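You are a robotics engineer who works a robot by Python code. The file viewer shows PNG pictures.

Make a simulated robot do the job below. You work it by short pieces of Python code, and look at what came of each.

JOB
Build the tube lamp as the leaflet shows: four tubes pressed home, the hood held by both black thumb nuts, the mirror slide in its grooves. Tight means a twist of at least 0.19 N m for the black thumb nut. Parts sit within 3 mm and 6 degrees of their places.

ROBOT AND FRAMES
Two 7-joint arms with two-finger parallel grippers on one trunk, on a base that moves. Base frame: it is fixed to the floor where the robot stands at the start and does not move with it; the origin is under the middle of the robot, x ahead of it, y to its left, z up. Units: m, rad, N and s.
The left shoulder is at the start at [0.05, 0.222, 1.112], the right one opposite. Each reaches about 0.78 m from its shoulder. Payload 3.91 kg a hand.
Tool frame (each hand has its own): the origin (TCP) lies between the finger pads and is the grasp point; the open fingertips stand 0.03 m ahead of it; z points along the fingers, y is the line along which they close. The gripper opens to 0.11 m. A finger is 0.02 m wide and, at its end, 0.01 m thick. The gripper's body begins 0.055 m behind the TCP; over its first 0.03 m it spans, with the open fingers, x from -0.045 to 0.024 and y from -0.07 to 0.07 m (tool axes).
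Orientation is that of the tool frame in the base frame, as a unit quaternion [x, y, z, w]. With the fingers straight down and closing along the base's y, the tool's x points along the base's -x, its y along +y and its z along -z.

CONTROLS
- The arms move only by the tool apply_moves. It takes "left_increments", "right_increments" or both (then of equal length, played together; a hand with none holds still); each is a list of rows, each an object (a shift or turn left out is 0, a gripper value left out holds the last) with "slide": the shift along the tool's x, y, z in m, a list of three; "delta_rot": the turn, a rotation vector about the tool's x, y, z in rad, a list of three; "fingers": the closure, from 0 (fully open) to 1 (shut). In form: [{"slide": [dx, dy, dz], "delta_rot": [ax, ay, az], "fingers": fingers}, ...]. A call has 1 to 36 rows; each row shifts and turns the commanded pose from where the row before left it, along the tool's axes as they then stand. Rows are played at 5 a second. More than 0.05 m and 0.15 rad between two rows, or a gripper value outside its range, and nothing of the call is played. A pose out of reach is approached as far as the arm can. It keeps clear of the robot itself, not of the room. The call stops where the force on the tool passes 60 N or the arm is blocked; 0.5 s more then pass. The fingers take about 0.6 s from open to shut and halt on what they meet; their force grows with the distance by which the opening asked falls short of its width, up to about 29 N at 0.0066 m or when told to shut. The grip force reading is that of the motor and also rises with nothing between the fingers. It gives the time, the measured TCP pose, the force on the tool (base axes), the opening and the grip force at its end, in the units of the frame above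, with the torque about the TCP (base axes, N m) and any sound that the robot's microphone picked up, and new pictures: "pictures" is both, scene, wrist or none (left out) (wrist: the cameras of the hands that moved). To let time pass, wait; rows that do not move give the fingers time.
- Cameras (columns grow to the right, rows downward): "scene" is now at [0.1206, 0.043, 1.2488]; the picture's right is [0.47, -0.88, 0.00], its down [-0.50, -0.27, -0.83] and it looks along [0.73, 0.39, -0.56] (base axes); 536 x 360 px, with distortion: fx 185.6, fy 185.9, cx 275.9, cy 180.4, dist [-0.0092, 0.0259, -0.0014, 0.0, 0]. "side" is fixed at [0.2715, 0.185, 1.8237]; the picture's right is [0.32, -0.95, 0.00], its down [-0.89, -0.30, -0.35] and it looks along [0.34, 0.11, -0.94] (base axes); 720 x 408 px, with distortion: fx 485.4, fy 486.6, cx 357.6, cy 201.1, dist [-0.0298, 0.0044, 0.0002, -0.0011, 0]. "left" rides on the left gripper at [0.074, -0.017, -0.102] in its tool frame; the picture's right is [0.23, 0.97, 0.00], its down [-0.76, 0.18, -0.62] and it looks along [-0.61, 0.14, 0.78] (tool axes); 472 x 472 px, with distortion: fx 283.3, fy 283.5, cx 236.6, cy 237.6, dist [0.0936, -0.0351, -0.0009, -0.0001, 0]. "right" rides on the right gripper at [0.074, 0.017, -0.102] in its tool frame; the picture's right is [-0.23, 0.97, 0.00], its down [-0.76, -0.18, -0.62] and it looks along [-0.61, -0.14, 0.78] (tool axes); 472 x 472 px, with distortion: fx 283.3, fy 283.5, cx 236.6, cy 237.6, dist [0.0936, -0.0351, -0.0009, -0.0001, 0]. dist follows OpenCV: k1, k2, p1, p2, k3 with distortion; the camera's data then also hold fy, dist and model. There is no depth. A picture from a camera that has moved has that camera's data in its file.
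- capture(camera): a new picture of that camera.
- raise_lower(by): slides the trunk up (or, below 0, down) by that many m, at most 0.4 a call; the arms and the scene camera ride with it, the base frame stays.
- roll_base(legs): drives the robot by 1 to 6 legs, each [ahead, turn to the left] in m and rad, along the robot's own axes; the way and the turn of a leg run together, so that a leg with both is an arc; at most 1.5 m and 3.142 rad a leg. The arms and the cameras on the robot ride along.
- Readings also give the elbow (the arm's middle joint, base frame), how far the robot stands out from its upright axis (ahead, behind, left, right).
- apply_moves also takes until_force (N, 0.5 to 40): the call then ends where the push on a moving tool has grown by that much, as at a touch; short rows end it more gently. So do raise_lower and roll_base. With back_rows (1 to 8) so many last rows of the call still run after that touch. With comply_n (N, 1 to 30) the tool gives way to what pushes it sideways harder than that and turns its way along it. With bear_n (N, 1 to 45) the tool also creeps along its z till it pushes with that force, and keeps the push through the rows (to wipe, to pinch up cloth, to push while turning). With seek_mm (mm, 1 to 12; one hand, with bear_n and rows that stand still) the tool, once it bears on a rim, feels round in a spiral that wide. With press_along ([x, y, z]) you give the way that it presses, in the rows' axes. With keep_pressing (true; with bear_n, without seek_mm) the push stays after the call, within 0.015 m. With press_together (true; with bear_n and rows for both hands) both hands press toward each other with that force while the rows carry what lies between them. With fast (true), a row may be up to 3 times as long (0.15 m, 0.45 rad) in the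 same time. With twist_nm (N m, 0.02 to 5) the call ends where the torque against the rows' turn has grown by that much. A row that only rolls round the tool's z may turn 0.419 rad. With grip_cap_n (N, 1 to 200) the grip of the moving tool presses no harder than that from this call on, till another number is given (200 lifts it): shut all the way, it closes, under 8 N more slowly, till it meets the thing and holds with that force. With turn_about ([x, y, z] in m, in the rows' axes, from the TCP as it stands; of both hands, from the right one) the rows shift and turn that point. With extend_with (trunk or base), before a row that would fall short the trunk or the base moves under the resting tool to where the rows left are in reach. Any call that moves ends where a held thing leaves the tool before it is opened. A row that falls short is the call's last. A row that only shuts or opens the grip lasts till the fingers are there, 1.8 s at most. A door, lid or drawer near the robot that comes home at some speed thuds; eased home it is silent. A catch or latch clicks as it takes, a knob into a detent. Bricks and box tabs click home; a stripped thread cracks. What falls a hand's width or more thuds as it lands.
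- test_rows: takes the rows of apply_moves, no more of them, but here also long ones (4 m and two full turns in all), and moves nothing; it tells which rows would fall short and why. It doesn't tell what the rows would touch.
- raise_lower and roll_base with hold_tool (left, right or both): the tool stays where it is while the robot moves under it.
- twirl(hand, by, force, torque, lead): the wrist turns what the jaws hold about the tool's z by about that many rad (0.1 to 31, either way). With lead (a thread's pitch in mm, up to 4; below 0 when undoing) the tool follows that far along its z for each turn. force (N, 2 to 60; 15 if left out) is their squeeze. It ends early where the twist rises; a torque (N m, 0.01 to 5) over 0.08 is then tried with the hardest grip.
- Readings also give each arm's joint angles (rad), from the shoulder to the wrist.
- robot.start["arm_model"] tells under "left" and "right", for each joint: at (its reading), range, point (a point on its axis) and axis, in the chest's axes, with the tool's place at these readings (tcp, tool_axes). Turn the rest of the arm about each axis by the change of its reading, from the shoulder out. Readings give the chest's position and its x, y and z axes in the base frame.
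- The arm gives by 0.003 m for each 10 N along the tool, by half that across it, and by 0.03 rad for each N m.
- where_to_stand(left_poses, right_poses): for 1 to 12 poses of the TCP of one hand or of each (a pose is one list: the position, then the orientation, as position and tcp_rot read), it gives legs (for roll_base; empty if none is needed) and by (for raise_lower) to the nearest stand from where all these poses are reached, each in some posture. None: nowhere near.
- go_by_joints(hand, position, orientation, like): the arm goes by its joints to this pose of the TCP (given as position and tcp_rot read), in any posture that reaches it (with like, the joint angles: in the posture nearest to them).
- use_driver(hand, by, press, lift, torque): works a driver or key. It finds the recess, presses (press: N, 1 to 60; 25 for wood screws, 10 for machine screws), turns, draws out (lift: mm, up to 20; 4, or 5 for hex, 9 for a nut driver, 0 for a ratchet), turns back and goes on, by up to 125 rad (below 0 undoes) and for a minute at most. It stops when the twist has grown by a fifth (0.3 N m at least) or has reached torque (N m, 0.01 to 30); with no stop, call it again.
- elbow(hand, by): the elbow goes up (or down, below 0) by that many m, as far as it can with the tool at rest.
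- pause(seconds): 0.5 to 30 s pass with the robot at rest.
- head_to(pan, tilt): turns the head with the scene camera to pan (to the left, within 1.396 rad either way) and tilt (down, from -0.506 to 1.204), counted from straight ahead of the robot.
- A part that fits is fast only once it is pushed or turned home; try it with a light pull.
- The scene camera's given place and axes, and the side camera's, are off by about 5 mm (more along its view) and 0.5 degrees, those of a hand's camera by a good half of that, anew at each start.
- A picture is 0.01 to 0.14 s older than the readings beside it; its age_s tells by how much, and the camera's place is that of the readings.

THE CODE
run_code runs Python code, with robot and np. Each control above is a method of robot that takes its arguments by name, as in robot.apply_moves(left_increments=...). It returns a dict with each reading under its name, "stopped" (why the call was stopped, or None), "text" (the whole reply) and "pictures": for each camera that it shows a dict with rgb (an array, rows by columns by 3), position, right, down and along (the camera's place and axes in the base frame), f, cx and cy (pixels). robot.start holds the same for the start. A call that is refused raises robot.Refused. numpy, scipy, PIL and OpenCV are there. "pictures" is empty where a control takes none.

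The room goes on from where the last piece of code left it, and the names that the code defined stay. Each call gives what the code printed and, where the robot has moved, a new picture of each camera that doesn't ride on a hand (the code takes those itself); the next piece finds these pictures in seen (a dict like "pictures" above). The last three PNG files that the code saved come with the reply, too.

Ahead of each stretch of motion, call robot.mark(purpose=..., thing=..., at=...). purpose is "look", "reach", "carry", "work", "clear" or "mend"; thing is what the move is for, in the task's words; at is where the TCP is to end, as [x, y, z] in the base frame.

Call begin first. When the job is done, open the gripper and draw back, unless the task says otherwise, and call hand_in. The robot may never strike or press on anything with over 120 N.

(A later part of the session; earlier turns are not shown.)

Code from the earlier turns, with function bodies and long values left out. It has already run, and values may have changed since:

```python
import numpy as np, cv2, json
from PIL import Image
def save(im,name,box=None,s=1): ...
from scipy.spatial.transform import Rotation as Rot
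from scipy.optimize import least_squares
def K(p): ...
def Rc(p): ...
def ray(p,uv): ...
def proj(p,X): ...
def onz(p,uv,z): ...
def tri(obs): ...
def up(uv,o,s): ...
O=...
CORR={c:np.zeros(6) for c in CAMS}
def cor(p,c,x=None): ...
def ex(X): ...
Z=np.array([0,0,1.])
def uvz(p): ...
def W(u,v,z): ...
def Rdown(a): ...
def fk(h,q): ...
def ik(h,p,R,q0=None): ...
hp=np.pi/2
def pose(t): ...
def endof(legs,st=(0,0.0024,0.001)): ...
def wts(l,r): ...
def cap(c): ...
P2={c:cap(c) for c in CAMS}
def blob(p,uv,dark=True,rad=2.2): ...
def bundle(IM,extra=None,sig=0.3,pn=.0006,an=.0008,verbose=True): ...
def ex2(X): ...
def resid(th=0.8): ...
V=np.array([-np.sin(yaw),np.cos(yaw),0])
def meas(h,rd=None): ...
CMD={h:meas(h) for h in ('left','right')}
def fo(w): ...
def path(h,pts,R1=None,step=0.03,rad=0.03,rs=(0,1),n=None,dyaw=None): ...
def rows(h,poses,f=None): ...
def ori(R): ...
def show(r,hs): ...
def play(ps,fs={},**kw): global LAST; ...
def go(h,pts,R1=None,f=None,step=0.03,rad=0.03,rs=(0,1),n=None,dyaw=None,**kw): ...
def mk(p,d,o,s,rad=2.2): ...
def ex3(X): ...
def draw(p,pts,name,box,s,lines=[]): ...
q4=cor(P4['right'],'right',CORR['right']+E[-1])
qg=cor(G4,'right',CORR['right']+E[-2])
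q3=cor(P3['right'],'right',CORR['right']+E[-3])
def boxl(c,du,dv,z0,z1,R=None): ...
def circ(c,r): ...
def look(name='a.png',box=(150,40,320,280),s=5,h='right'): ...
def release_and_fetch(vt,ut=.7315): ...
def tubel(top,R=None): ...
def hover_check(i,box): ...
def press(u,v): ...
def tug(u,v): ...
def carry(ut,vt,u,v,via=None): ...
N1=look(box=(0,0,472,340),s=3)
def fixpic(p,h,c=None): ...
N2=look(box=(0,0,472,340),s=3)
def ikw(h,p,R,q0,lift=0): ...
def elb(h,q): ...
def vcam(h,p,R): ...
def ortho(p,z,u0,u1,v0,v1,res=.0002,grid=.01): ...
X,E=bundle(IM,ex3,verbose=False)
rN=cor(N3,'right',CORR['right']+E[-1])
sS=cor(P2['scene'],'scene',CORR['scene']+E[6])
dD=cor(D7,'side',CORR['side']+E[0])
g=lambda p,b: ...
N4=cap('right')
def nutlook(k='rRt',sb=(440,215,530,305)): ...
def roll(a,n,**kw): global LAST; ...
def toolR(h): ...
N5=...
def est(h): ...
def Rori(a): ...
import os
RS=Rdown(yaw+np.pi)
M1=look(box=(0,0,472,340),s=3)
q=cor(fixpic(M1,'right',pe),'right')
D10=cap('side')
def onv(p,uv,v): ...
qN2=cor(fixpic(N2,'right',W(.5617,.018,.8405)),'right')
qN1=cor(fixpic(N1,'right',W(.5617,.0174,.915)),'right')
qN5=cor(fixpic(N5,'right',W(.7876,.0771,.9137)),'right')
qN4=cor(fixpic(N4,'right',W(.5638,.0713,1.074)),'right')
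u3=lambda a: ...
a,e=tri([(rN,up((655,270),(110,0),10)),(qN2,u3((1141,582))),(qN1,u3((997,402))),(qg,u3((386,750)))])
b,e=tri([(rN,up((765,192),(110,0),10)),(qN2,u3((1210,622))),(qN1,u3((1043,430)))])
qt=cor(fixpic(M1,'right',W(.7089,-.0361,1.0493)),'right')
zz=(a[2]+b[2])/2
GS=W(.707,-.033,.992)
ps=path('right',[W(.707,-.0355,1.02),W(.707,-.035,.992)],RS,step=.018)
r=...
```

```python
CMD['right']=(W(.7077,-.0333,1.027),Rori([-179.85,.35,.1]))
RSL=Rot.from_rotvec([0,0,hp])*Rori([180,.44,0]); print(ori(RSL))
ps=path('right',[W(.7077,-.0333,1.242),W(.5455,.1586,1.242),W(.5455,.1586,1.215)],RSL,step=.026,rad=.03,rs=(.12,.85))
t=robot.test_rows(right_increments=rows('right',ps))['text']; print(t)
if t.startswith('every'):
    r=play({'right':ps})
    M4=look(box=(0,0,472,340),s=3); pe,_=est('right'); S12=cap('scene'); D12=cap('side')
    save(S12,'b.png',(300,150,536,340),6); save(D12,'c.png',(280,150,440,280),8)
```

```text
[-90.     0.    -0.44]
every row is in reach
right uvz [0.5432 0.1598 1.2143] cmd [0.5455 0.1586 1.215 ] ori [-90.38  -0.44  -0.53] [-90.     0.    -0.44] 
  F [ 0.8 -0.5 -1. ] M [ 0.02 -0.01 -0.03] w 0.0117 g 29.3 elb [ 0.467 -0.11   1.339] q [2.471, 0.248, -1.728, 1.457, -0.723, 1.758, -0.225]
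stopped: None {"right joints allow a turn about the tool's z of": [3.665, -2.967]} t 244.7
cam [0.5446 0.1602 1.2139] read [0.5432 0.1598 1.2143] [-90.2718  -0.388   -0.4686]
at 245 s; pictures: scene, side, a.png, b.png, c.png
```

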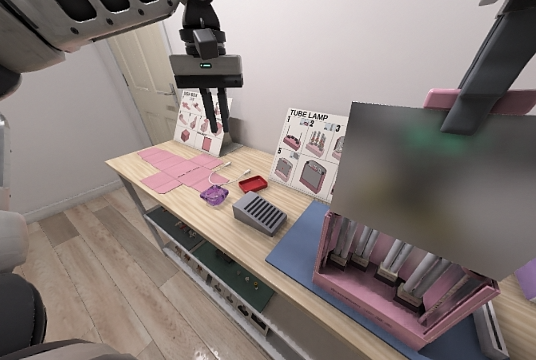

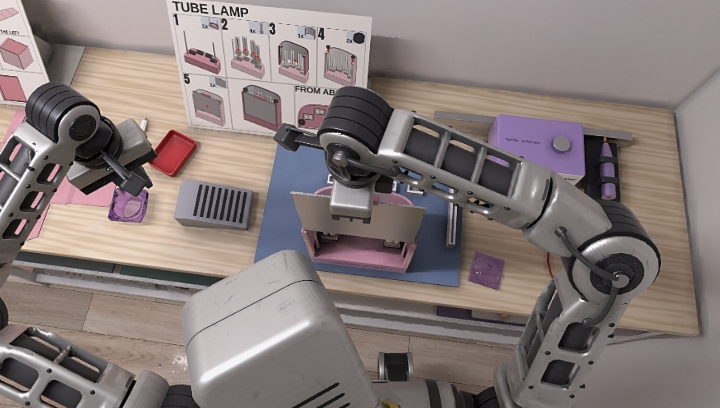

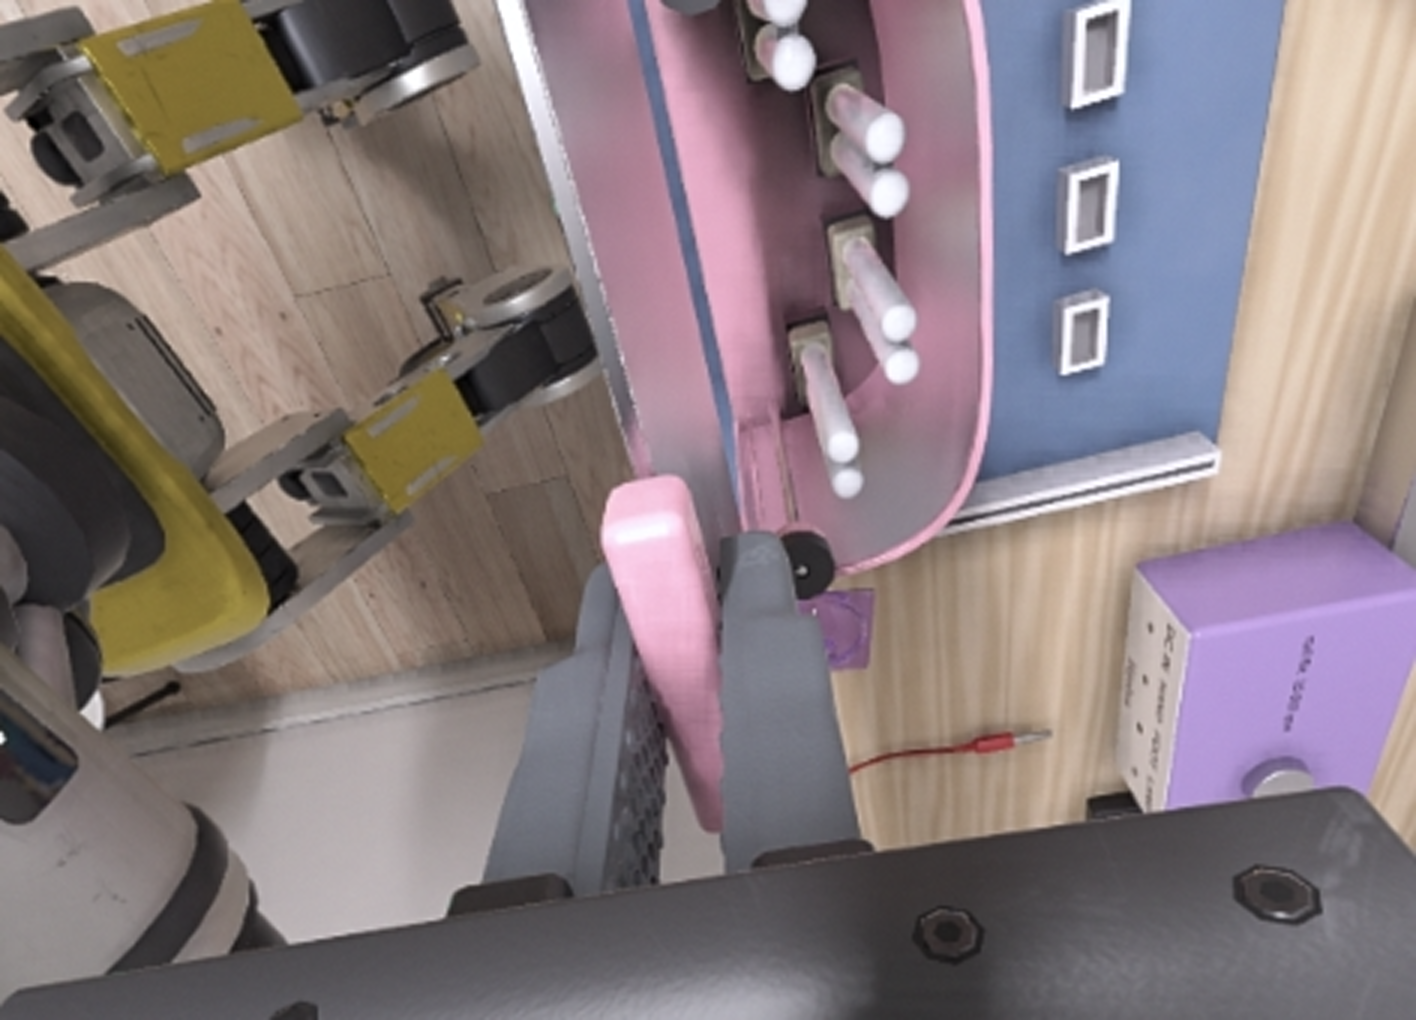

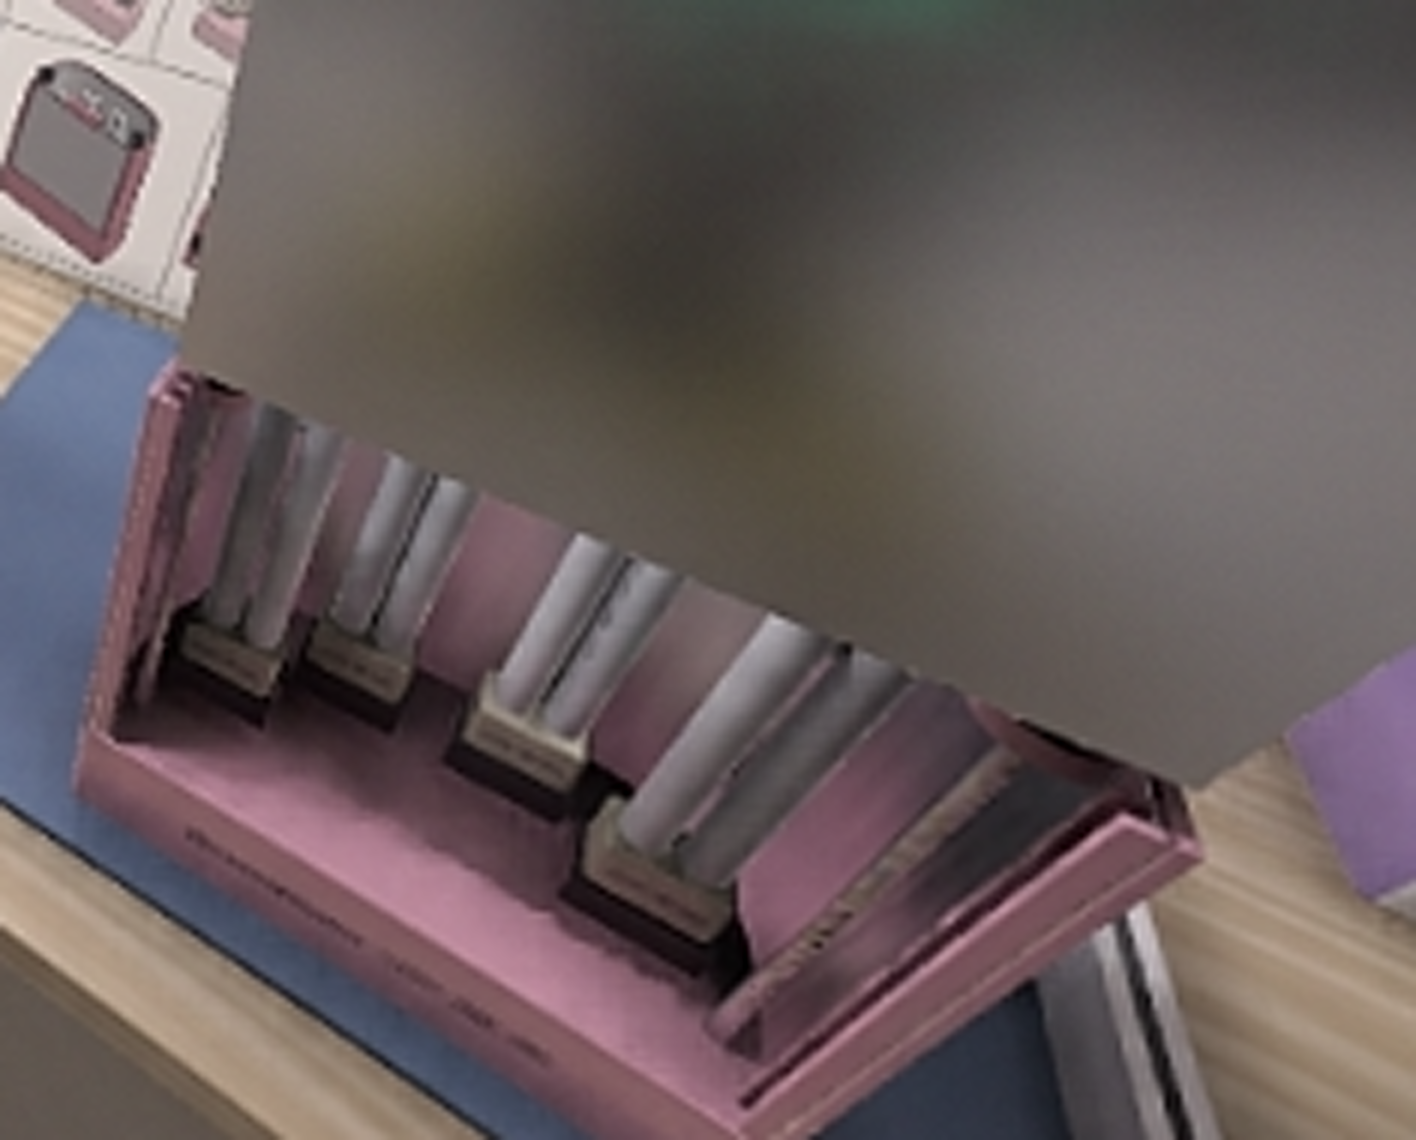

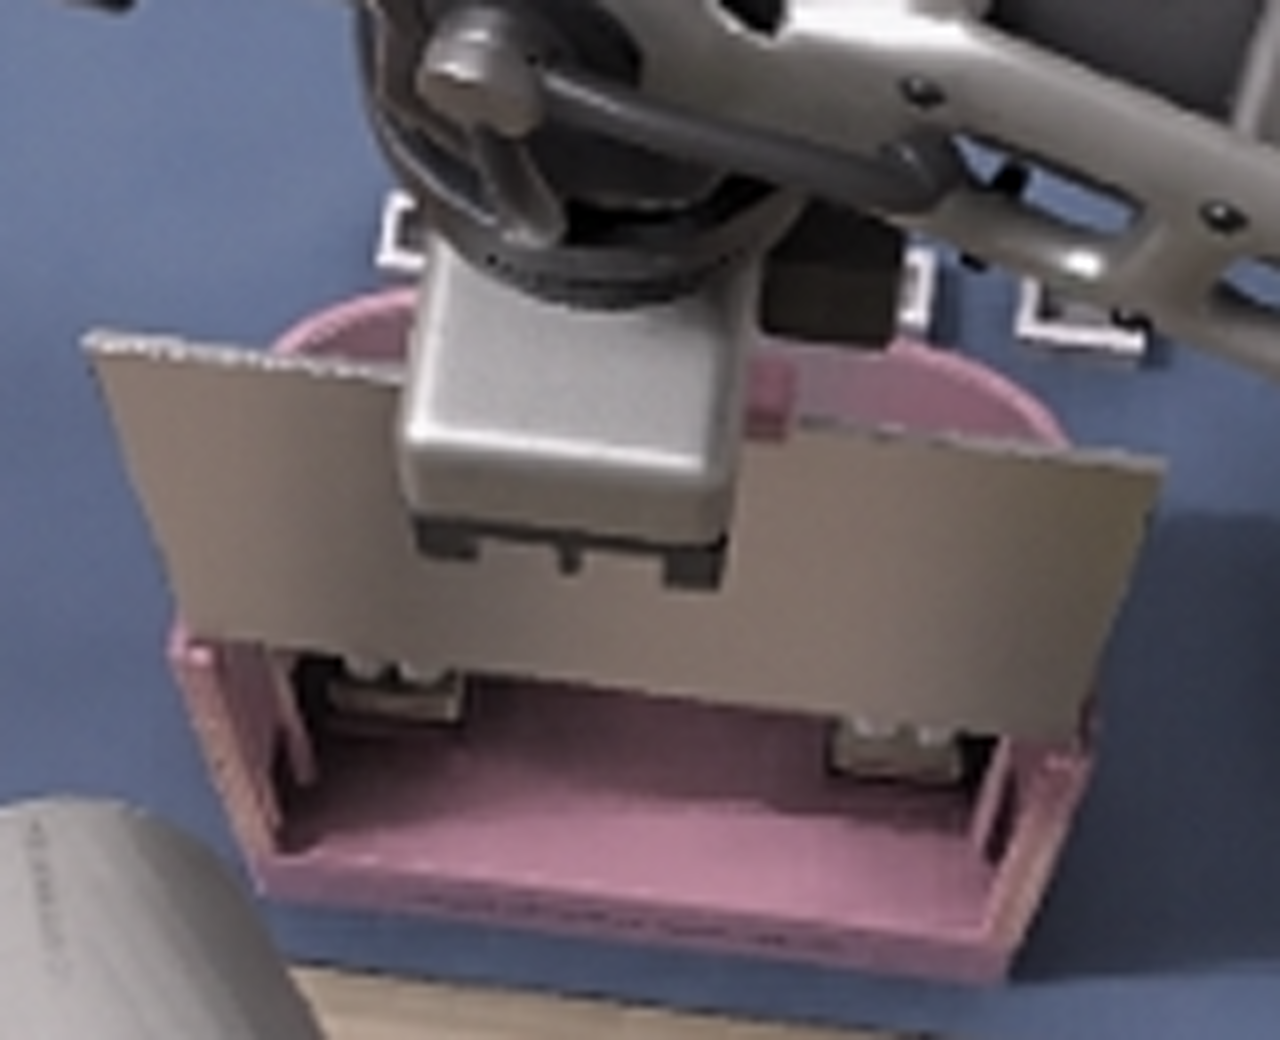

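```python
def pnp(q,obs,sp=.001,sa=.0008):
    Xs=np.array([o[0] for o in obs]); uv=np.array([o[1] for o in obs])
    s=least_squares(lambda x:np.r_[((proj(cor(q,None,x),Xs)-uv)/.35).ravel(),x[:3]/sp,x[3:]/sa],np.zeros(6),x_scale=.001)
    print('pnp',s.x,(s.fun[:-6]*.35).round(1)); return cor(q,None,s.x)
TT=lambda i,s:X['s%d'%i]+Z*.1295+V*s*.00725
q=pnp(cor(fixpic(M4,'right',pe),'right'),[(TT(1,-1),u3((793,67))),(TT(2,1),u3((885,138))),(TT(2,-1),u3((889,195))),(TT(3,1),u3((899,321))),(TT(3,-1),u3((902,366))),(TT(4,1),u3((844,446))),(TT(4,-1),u3((848,483))),(X['rRt']+Z*.001,u3((802,570)))])
def edge(p,a,b,w=2.5,n=24):
    im=np.asarray(p['rgb']).astype(np.float32); a,b=np.array(a,float),np.array(b,float); d=(b-a)/np.linalg.norm(b-a); nn=np.array([-d[1],d[0]]); s=np.arange(-w,w+.01,.1); out=[]
    for t in np.linspace(0,1,n):
        pts=(a+(b-a)*t)[None,None]+s[None,:,None]*nn+np.arange(-2,3)[:,None,None]*d
        from scipy.ndimage import map_coordinates
        pr=np.stack([map_coordinates(im[...,k],[pts[...,1],pts[...,0]],order=1).mean(0) for k in range(3)],1)
        g=np.linalg.norm(np.diff(pr,axis=0),axis=1)**3; out.append(a+(b-a)*t+nn*((s[1:]-.05)@g/g.sum()))
    return np.array(out)
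def fitl(q,pts,z,nm):
    A=np.array([uvz(onz(q,x,z)) for x in pts]); s=least_squares(lambda x:x[0]+x[1]*(A[:,1]-.158)-A[:,0],[.547,0],loss='soft_l1',f_scale=.0002,x_scale=.001)
    print(nm,'u mid %.4f  yaw %.2f deg  rms %.4f'%(s.x[0],-np.degrees(s.x[1]),s.fun.std())); return s.x
zb=pe[2]-.186
eb=edge(M4,u3((630,20)),u3((722,440))); fitl(q,eb,zb,'hand back-bottom')
et=edge(M4,u3((498,10)),u3((627,440)),w=2); fitl(q,et,pe[2]-.017,'hand front-top')
ef=edge(M4,u3((652,30)),u3((730,400)),w=1.8); fitl(q,ef,.856,'base front')
ss=cor(S12,'scene'); dd=cor(D12,'side',CORR['side']+E[0])
es=edge(S12,up((220,380),(300,150),6),up((1150,772),(300,150),6)); ed=edge(D12,up((230,642),(280,150),8),up((1040,738),(280,150),8),w=2)
for z in (zb-.002,zb,zb+.002): print(z); fitl(ss,es,z,'scene front-bottom'); fitl(dd,ed,z,'side front-bottom')
for a_,b_ in [((180,366),(190,636)),((1195,790),(1076,742))]:
    a,e=tri([(ss,up(a_,(300,150),6)),(dd,up(b_,(280,150),8))]); print('corner',uvz(a),e)
for a_ in [(84,350),(1166,470)]: print('top corner',uvz(onz(dd,up(a_,(280,150),8),pe[2]-.017)))
for a_ in [(150,392),(1203,855)]: print('hood corner',uvz(onz(ss,up(a_,(300,150),6),1.0228)))
Image.fromarray(np.vstack([ortho(cor(D10,'side',CORR['side']+E[0]),1.0228,.53,.585,.045,.27,res=.00015,grid=.005),ortho(ss,1.0228,.53,.56,.045,.27,res=.00015,grid=.005),ortho(q,zb,.53,.585,.045,.27,res=.00015,grid=.005)])).save('a.png')
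```

```text
pnp [ 0.0006  0.0007 -0.001  -0.     -0.      0.0003] [ 0.1 -0.8 -0.   0.4  0.1  0.1 -0.   0.6  0.1  0.1 -0.3  0.1 -0.1 -0.3  0.2  0.1]
hand back-bottom u mid 0.5459  yaw -0.47 deg  rms 0.0001
hand front-top u mid 0.5426  yaw -1.01 deg  rms 0.0001
base front u mid 0.5424  yaw -0.08 deg  rms 0.0001
1.0260921876318398
scene front-bottom u mid 0.5530  yaw -0.34 deg  rms 0.0008
side front-bottom u mid 0.5458  yaw -0.60 deg  rms 0.0011
1.0280921876318398
scene front-bottom u mid 0.5508  yaw -0.34 deg  rms 0.0008
side front-bottom u mid 0.5452  yaw -0.60 deg  rms 0.0011
1.0300921876318399
scene front-bottom u mid 0.5486  yaw -0.34 deg  rms 0.0008
side front-bottom u mid 0.5446  yaw -0.60 deg  rms 0.0011
corner [0.5439 0.2508 1.0348] [array([-0.4, -0.2]), array([0.4, 0. ])]
corner [0.5441 0.0629 1.0339] [array([0.8, 0.6]), array([-0.3, -0.2])]
top corner [0.5439 0.2529 1.1971]
top corner [0.5447 0.0647 1.1971]
hood corner [0.5426 0.2562 1.0228]
hood corner [0.5415 0.0583 1.0228]
at 245 s; pictures: a.png
```

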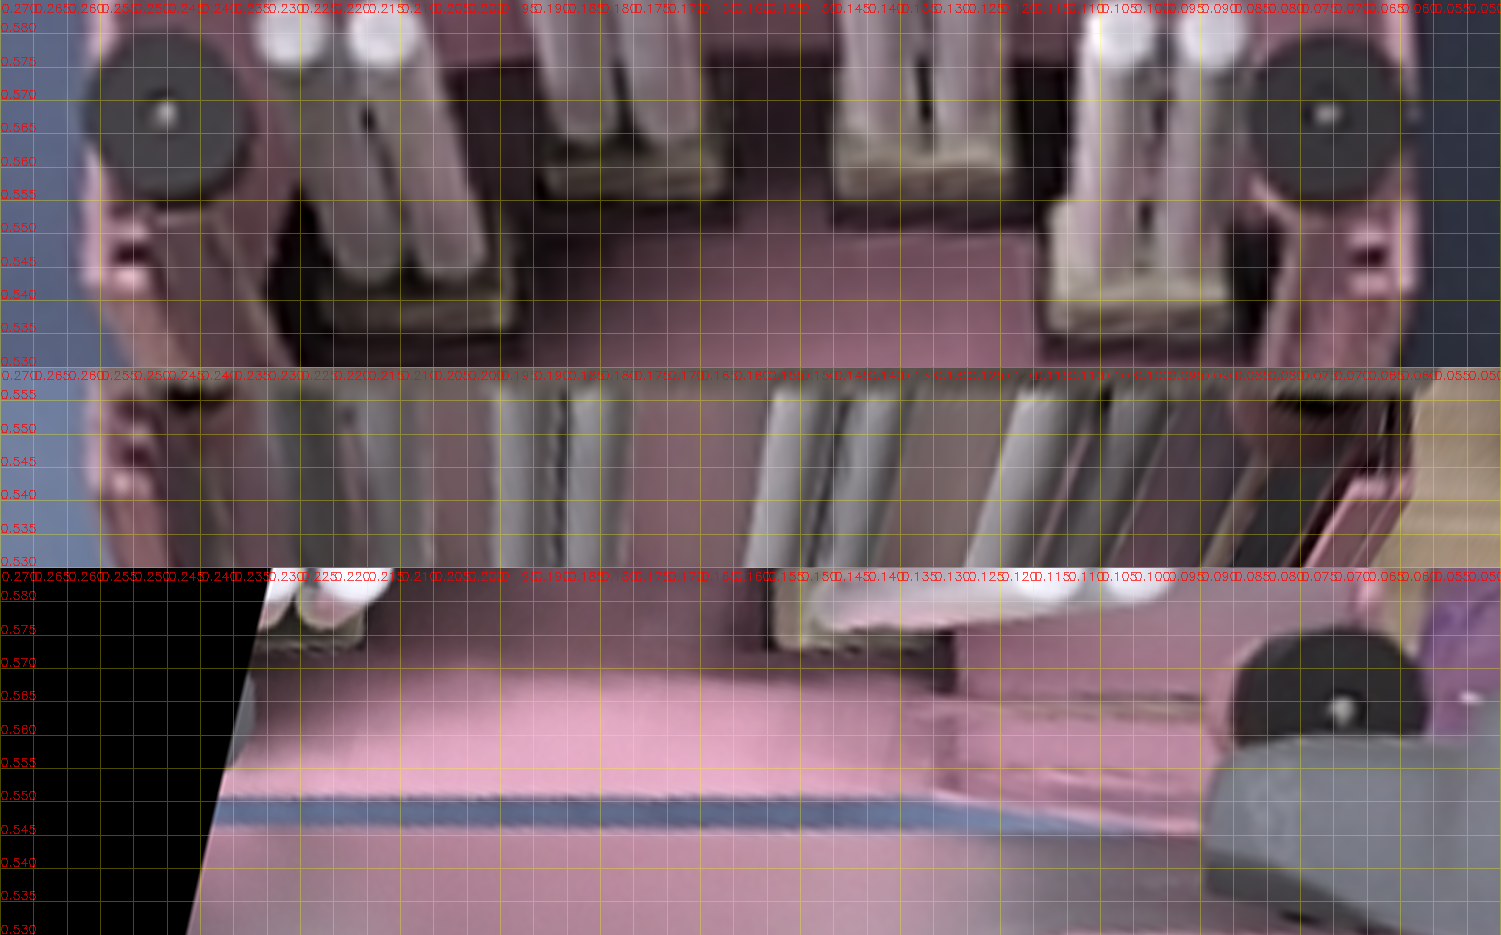

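```python
CMD['right']=(W(.5438,.1597,1.214),Rori([-90.38,-.38,-.48]))
RSL=Rori([-90,0,-.35])
r=go('right',[W(.5469,.1599,1.206)],RSL,n=4)
def slidecheck(zb):
    M=cap('right'); pe,_=est('right'); q=cor(fixpic(M,'right'),'right')
    # follow the lamp's features from the last picture
    pts=[TT(1,-1),TT(2,1),TT(2,-1),TT(3,1),TT(3,-1),TT(4,1),TT(4,-1)]
    p0=proj(Q4,pts).astype(np.float32); p1=proj(q,pts).astype(np.float32)
    G=lambda p:cv2.cvtColor(np.asarray(p['rgb']),cv2.COLOR_RGB2GRAY)
    p1,st,_=cv2.calcOpticalFlowPyrLK(G(M4),G(M),p0[:,None],p1[:,None].copy(),winSize=(17,17),maxLevel=0,flags=cv2.OPTFLOW_USE_INITIAL_FLOW)
    q=pnp(q,list(zip(pts,p1[:,0])))
    fitl(q,edge(M,u3((630,20)),u3((700,340)),w=1.6),zb,'hand back-bottom')
    S=cap('scene'); D=cap('side'); ss=cor(S,'scene'); dd=cor(D,'side',CORR['side']+E[0])
    c=W(.5469,.1577,0); ls=boxl(c,.003,.188,zb,zb+.163)[:1]
    draw(ss,[],'b1.png',(315,195,355,235),16,ls); draw(ss,[],'b2.png',(470,265,510,305),16,ls)
    draw(dd,[],'b3.png',(290,210,330,250),16,ls); draw(dd,[],'b4.png',(390,222,430,262),16,ls)
    I=[np.array(Image.open(f'b{i}.png')) for i in (1,2,3,4)]; [os.remove(f'b{i}.png') for i in (1,2,3,4)]
    Image.fromarray(np.vstack([np.hstack(I[:2]),np.hstack(I[2:])])).save('b.png'); save(M,'a.png',(150,0,340,290),4)
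Q4=q
slidecheck(1.026)
```

```text
right uvz [0.5471 0.1594 1.2059] cmd [0.5469 0.1599 1.206 ] ori [-89.81  -0.07  -0.09] [-90.     0.    -0.35] 
  F [ 0.1  0.1 -1.4] M [-0.01  0.01 -0.02] w 0.0117 g 28.9 elb [ 0.472 -0.111  1.335] q [2.452, 0.258, -1.731, 1.478, -0.733, 1.737, -0.23]
stopped: None {"right joints allow a turn about the tool's z of": [3.665, -2.967]} t 245.9
cam [0.548  0.1584 1.2066] read [0.5471 0.1594 1.2059] [-89.7669  -0.0775  -0.1681]
pnp [ 0.0005 -0.0001 -0.0005  0.      0.0001  0.0001] [ 0.1  0.1  0.1 -0.2  0.1 -0.  -0.3  0.1  0.1 -0.1  0.   0.  -0.   0.1]
hand back-bottom u mid 0.5483  yaw 0.10 deg  rms 0.0000
at 246 s; pictures: scene, side, b.png, a.png
```

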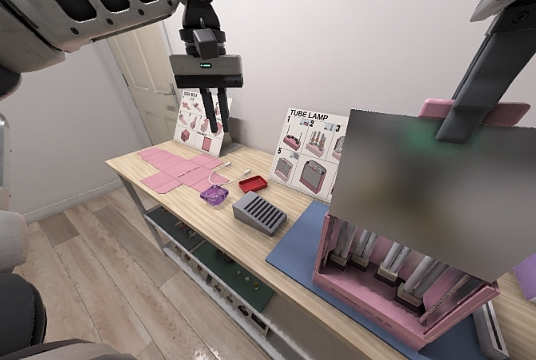

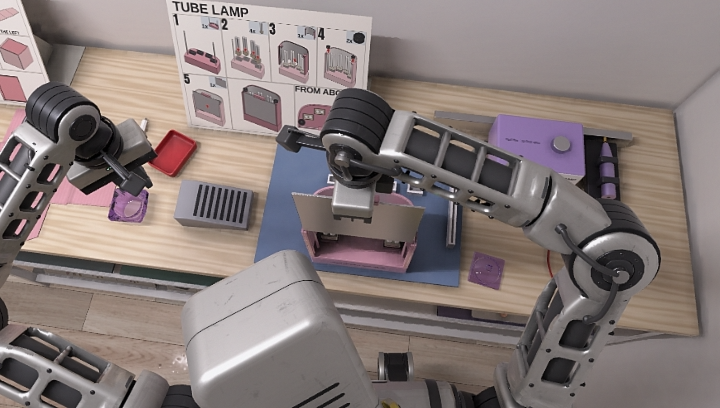

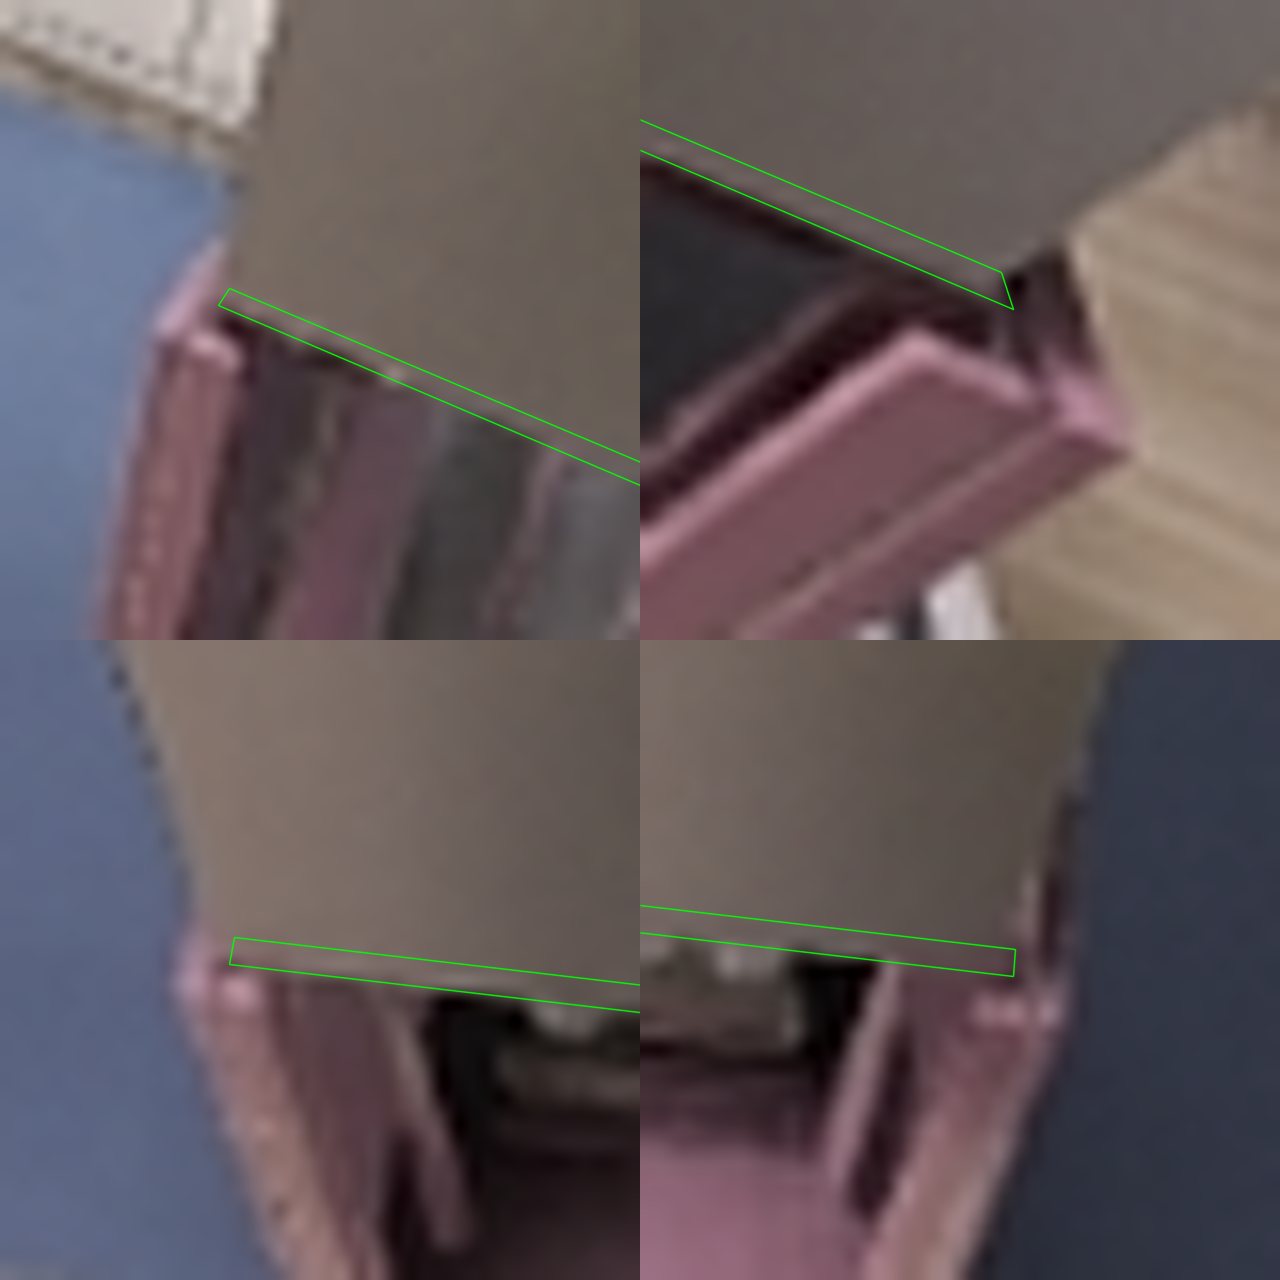

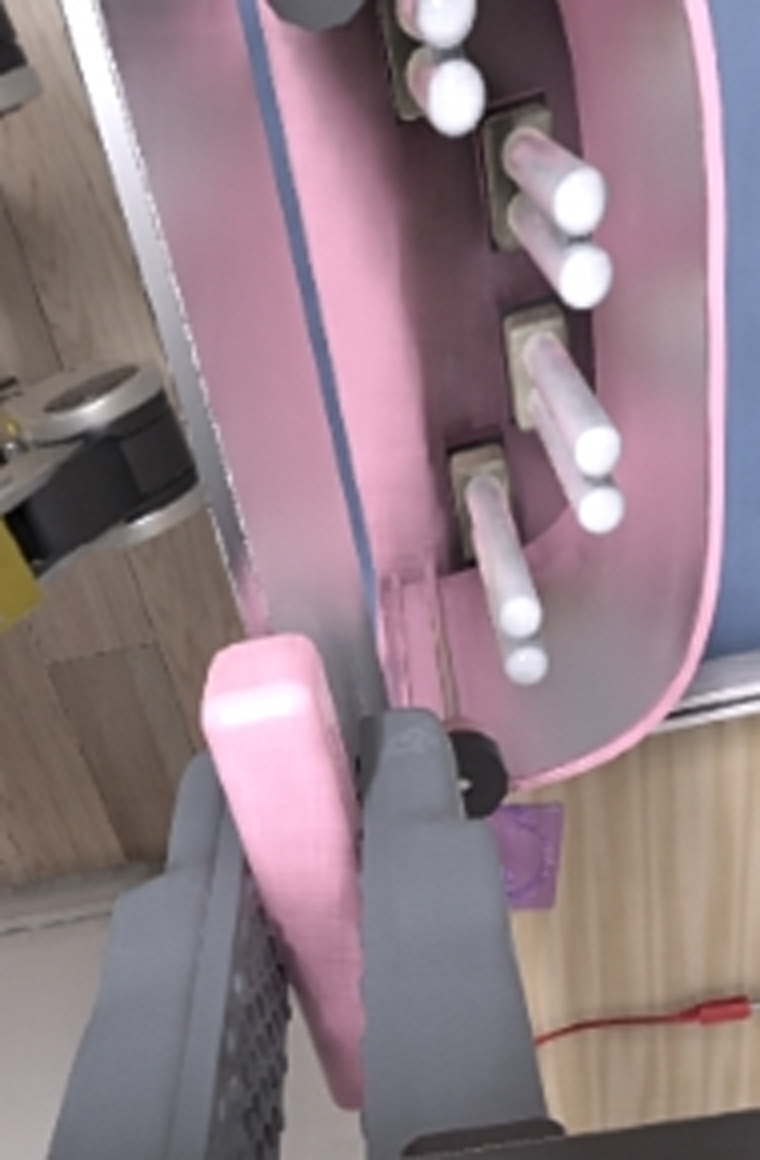

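```python
r=go('right',[W(.5468,.1594,1.2045),W(.5468,.1594,1.186)],step=.004,rad=.0005,until_force=3.5)
slidecheck(meas('right')[0][2]-.18)
```

```text
right uvz [0.5476 0.1583 1.1854] cmd [0.5468 0.1594 1.186 ] ori [-89.97   0.02  -0.16] [-90.     0.    -0.35] 
  F [-0.4 -0.4 -0.8] M [-0.04  0.05 -0.04] w 0.0117 g 29.1 elb [ 0.477 -0.118  1.33 ] q [2.428, 0.278, -1.742, 1.543, -0.754, 1.688, -0.208]
stopped: None {"right joints allow a turn about the tool's z of": [3.665, -2.967]} t 247.7
cam [0.5492 0.1572 1.1859] read [0.5476 0.1583 1.1854] [-89.7952   0.0678  -0.1559]
pnp [ 0.0009  0.0002 -0.0014  0.      0.0002  0.0001] [-0.1 -0.1  0.1 -0.1  0.1 -0.1 -0.2  0.1  0.3 -0.  -0.   0.  -0.2  0.3]
hand back-bottom u mid 0.5483  yaw 0.12 deg  rms 0.0001
at 248 s; pictures: scene, side, b.png, a.png
```

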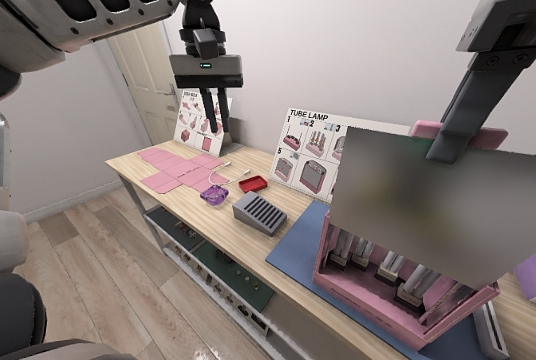

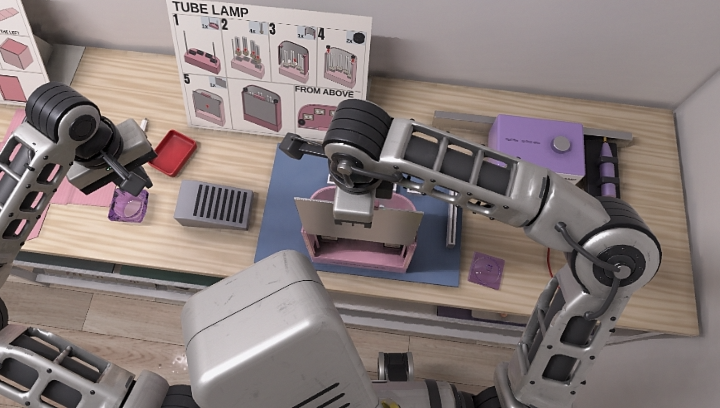

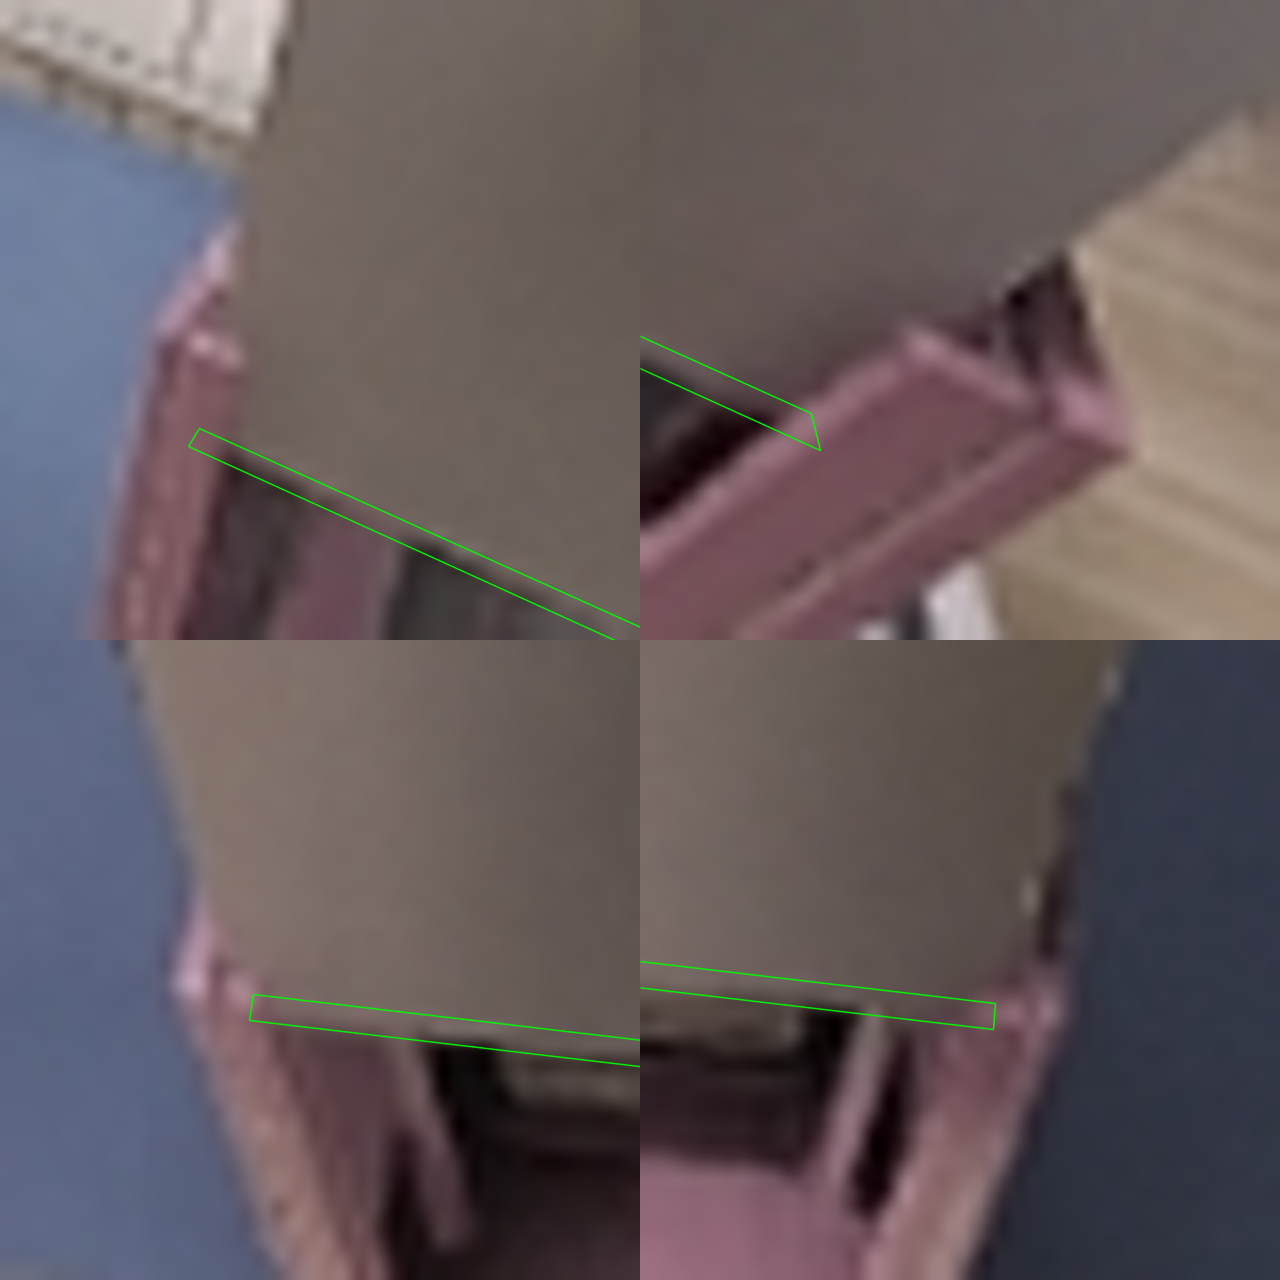

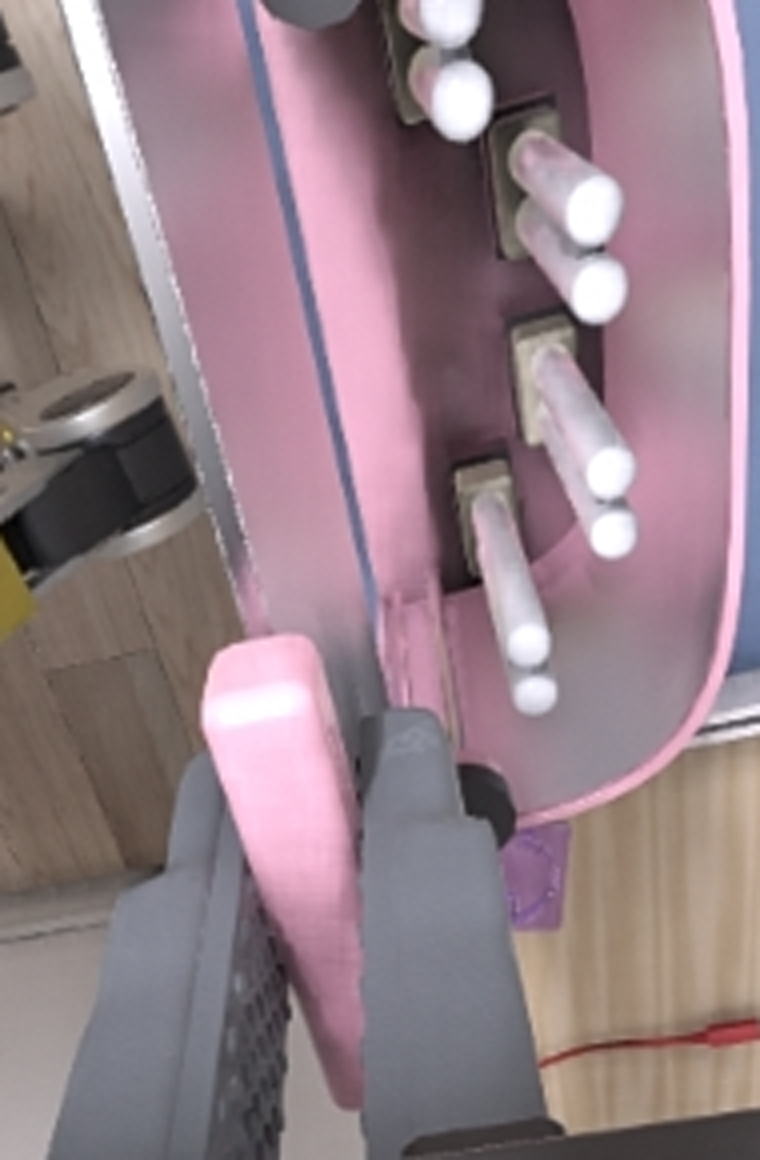

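```python
robot.mark(purpose='work',thing='mirror slide',at=list(W(.5468,.159,1.036)))
r=go('right',[W(.5465,.1594,1.025)],step=.006,until_force=10)
est('right')
M6=look(box=(0,0,472,340),s=3); S13=cap('scene'); save(S13,'b.png',(300,170,525,355),6)
```

```text
right uvz [0.5472 0.1578 1.0369] cmd [0.5472 0.1578 1.0369] ori [-89.97   0.02  -0.16] [-89.97   0.02  -0.16] 
  F [-0.6  0.6  1.2] M [-0.09  0.07 -0.07] w 0.0117 g 28.9 elb [ 0.511 -0.121  1.287] q [2.257, 0.305, -1.902, 1.878, -0.962, 1.321, -0.066]
stopped: stopped in row 32 (right hand): the force on the tool changed by as much as was asked; the commanded pose now lies on the row's line, as far along as the tool got {"right joints allow a turn about the tool's z of": [3.84, -3.142], 'stopped in row 32 (right hand)': "the force on the tool changed by as much as was asked; the commanded pose now lies on the row's line, as far along as the tool got"} t 255.3
cam [0.5468 0.1582 1.0376] read [0.5472 0.1578 1.0369] [-89.9954   0.0465  -0.2328]
at 255 s; pictures: scene, side, a.png, b.png
```

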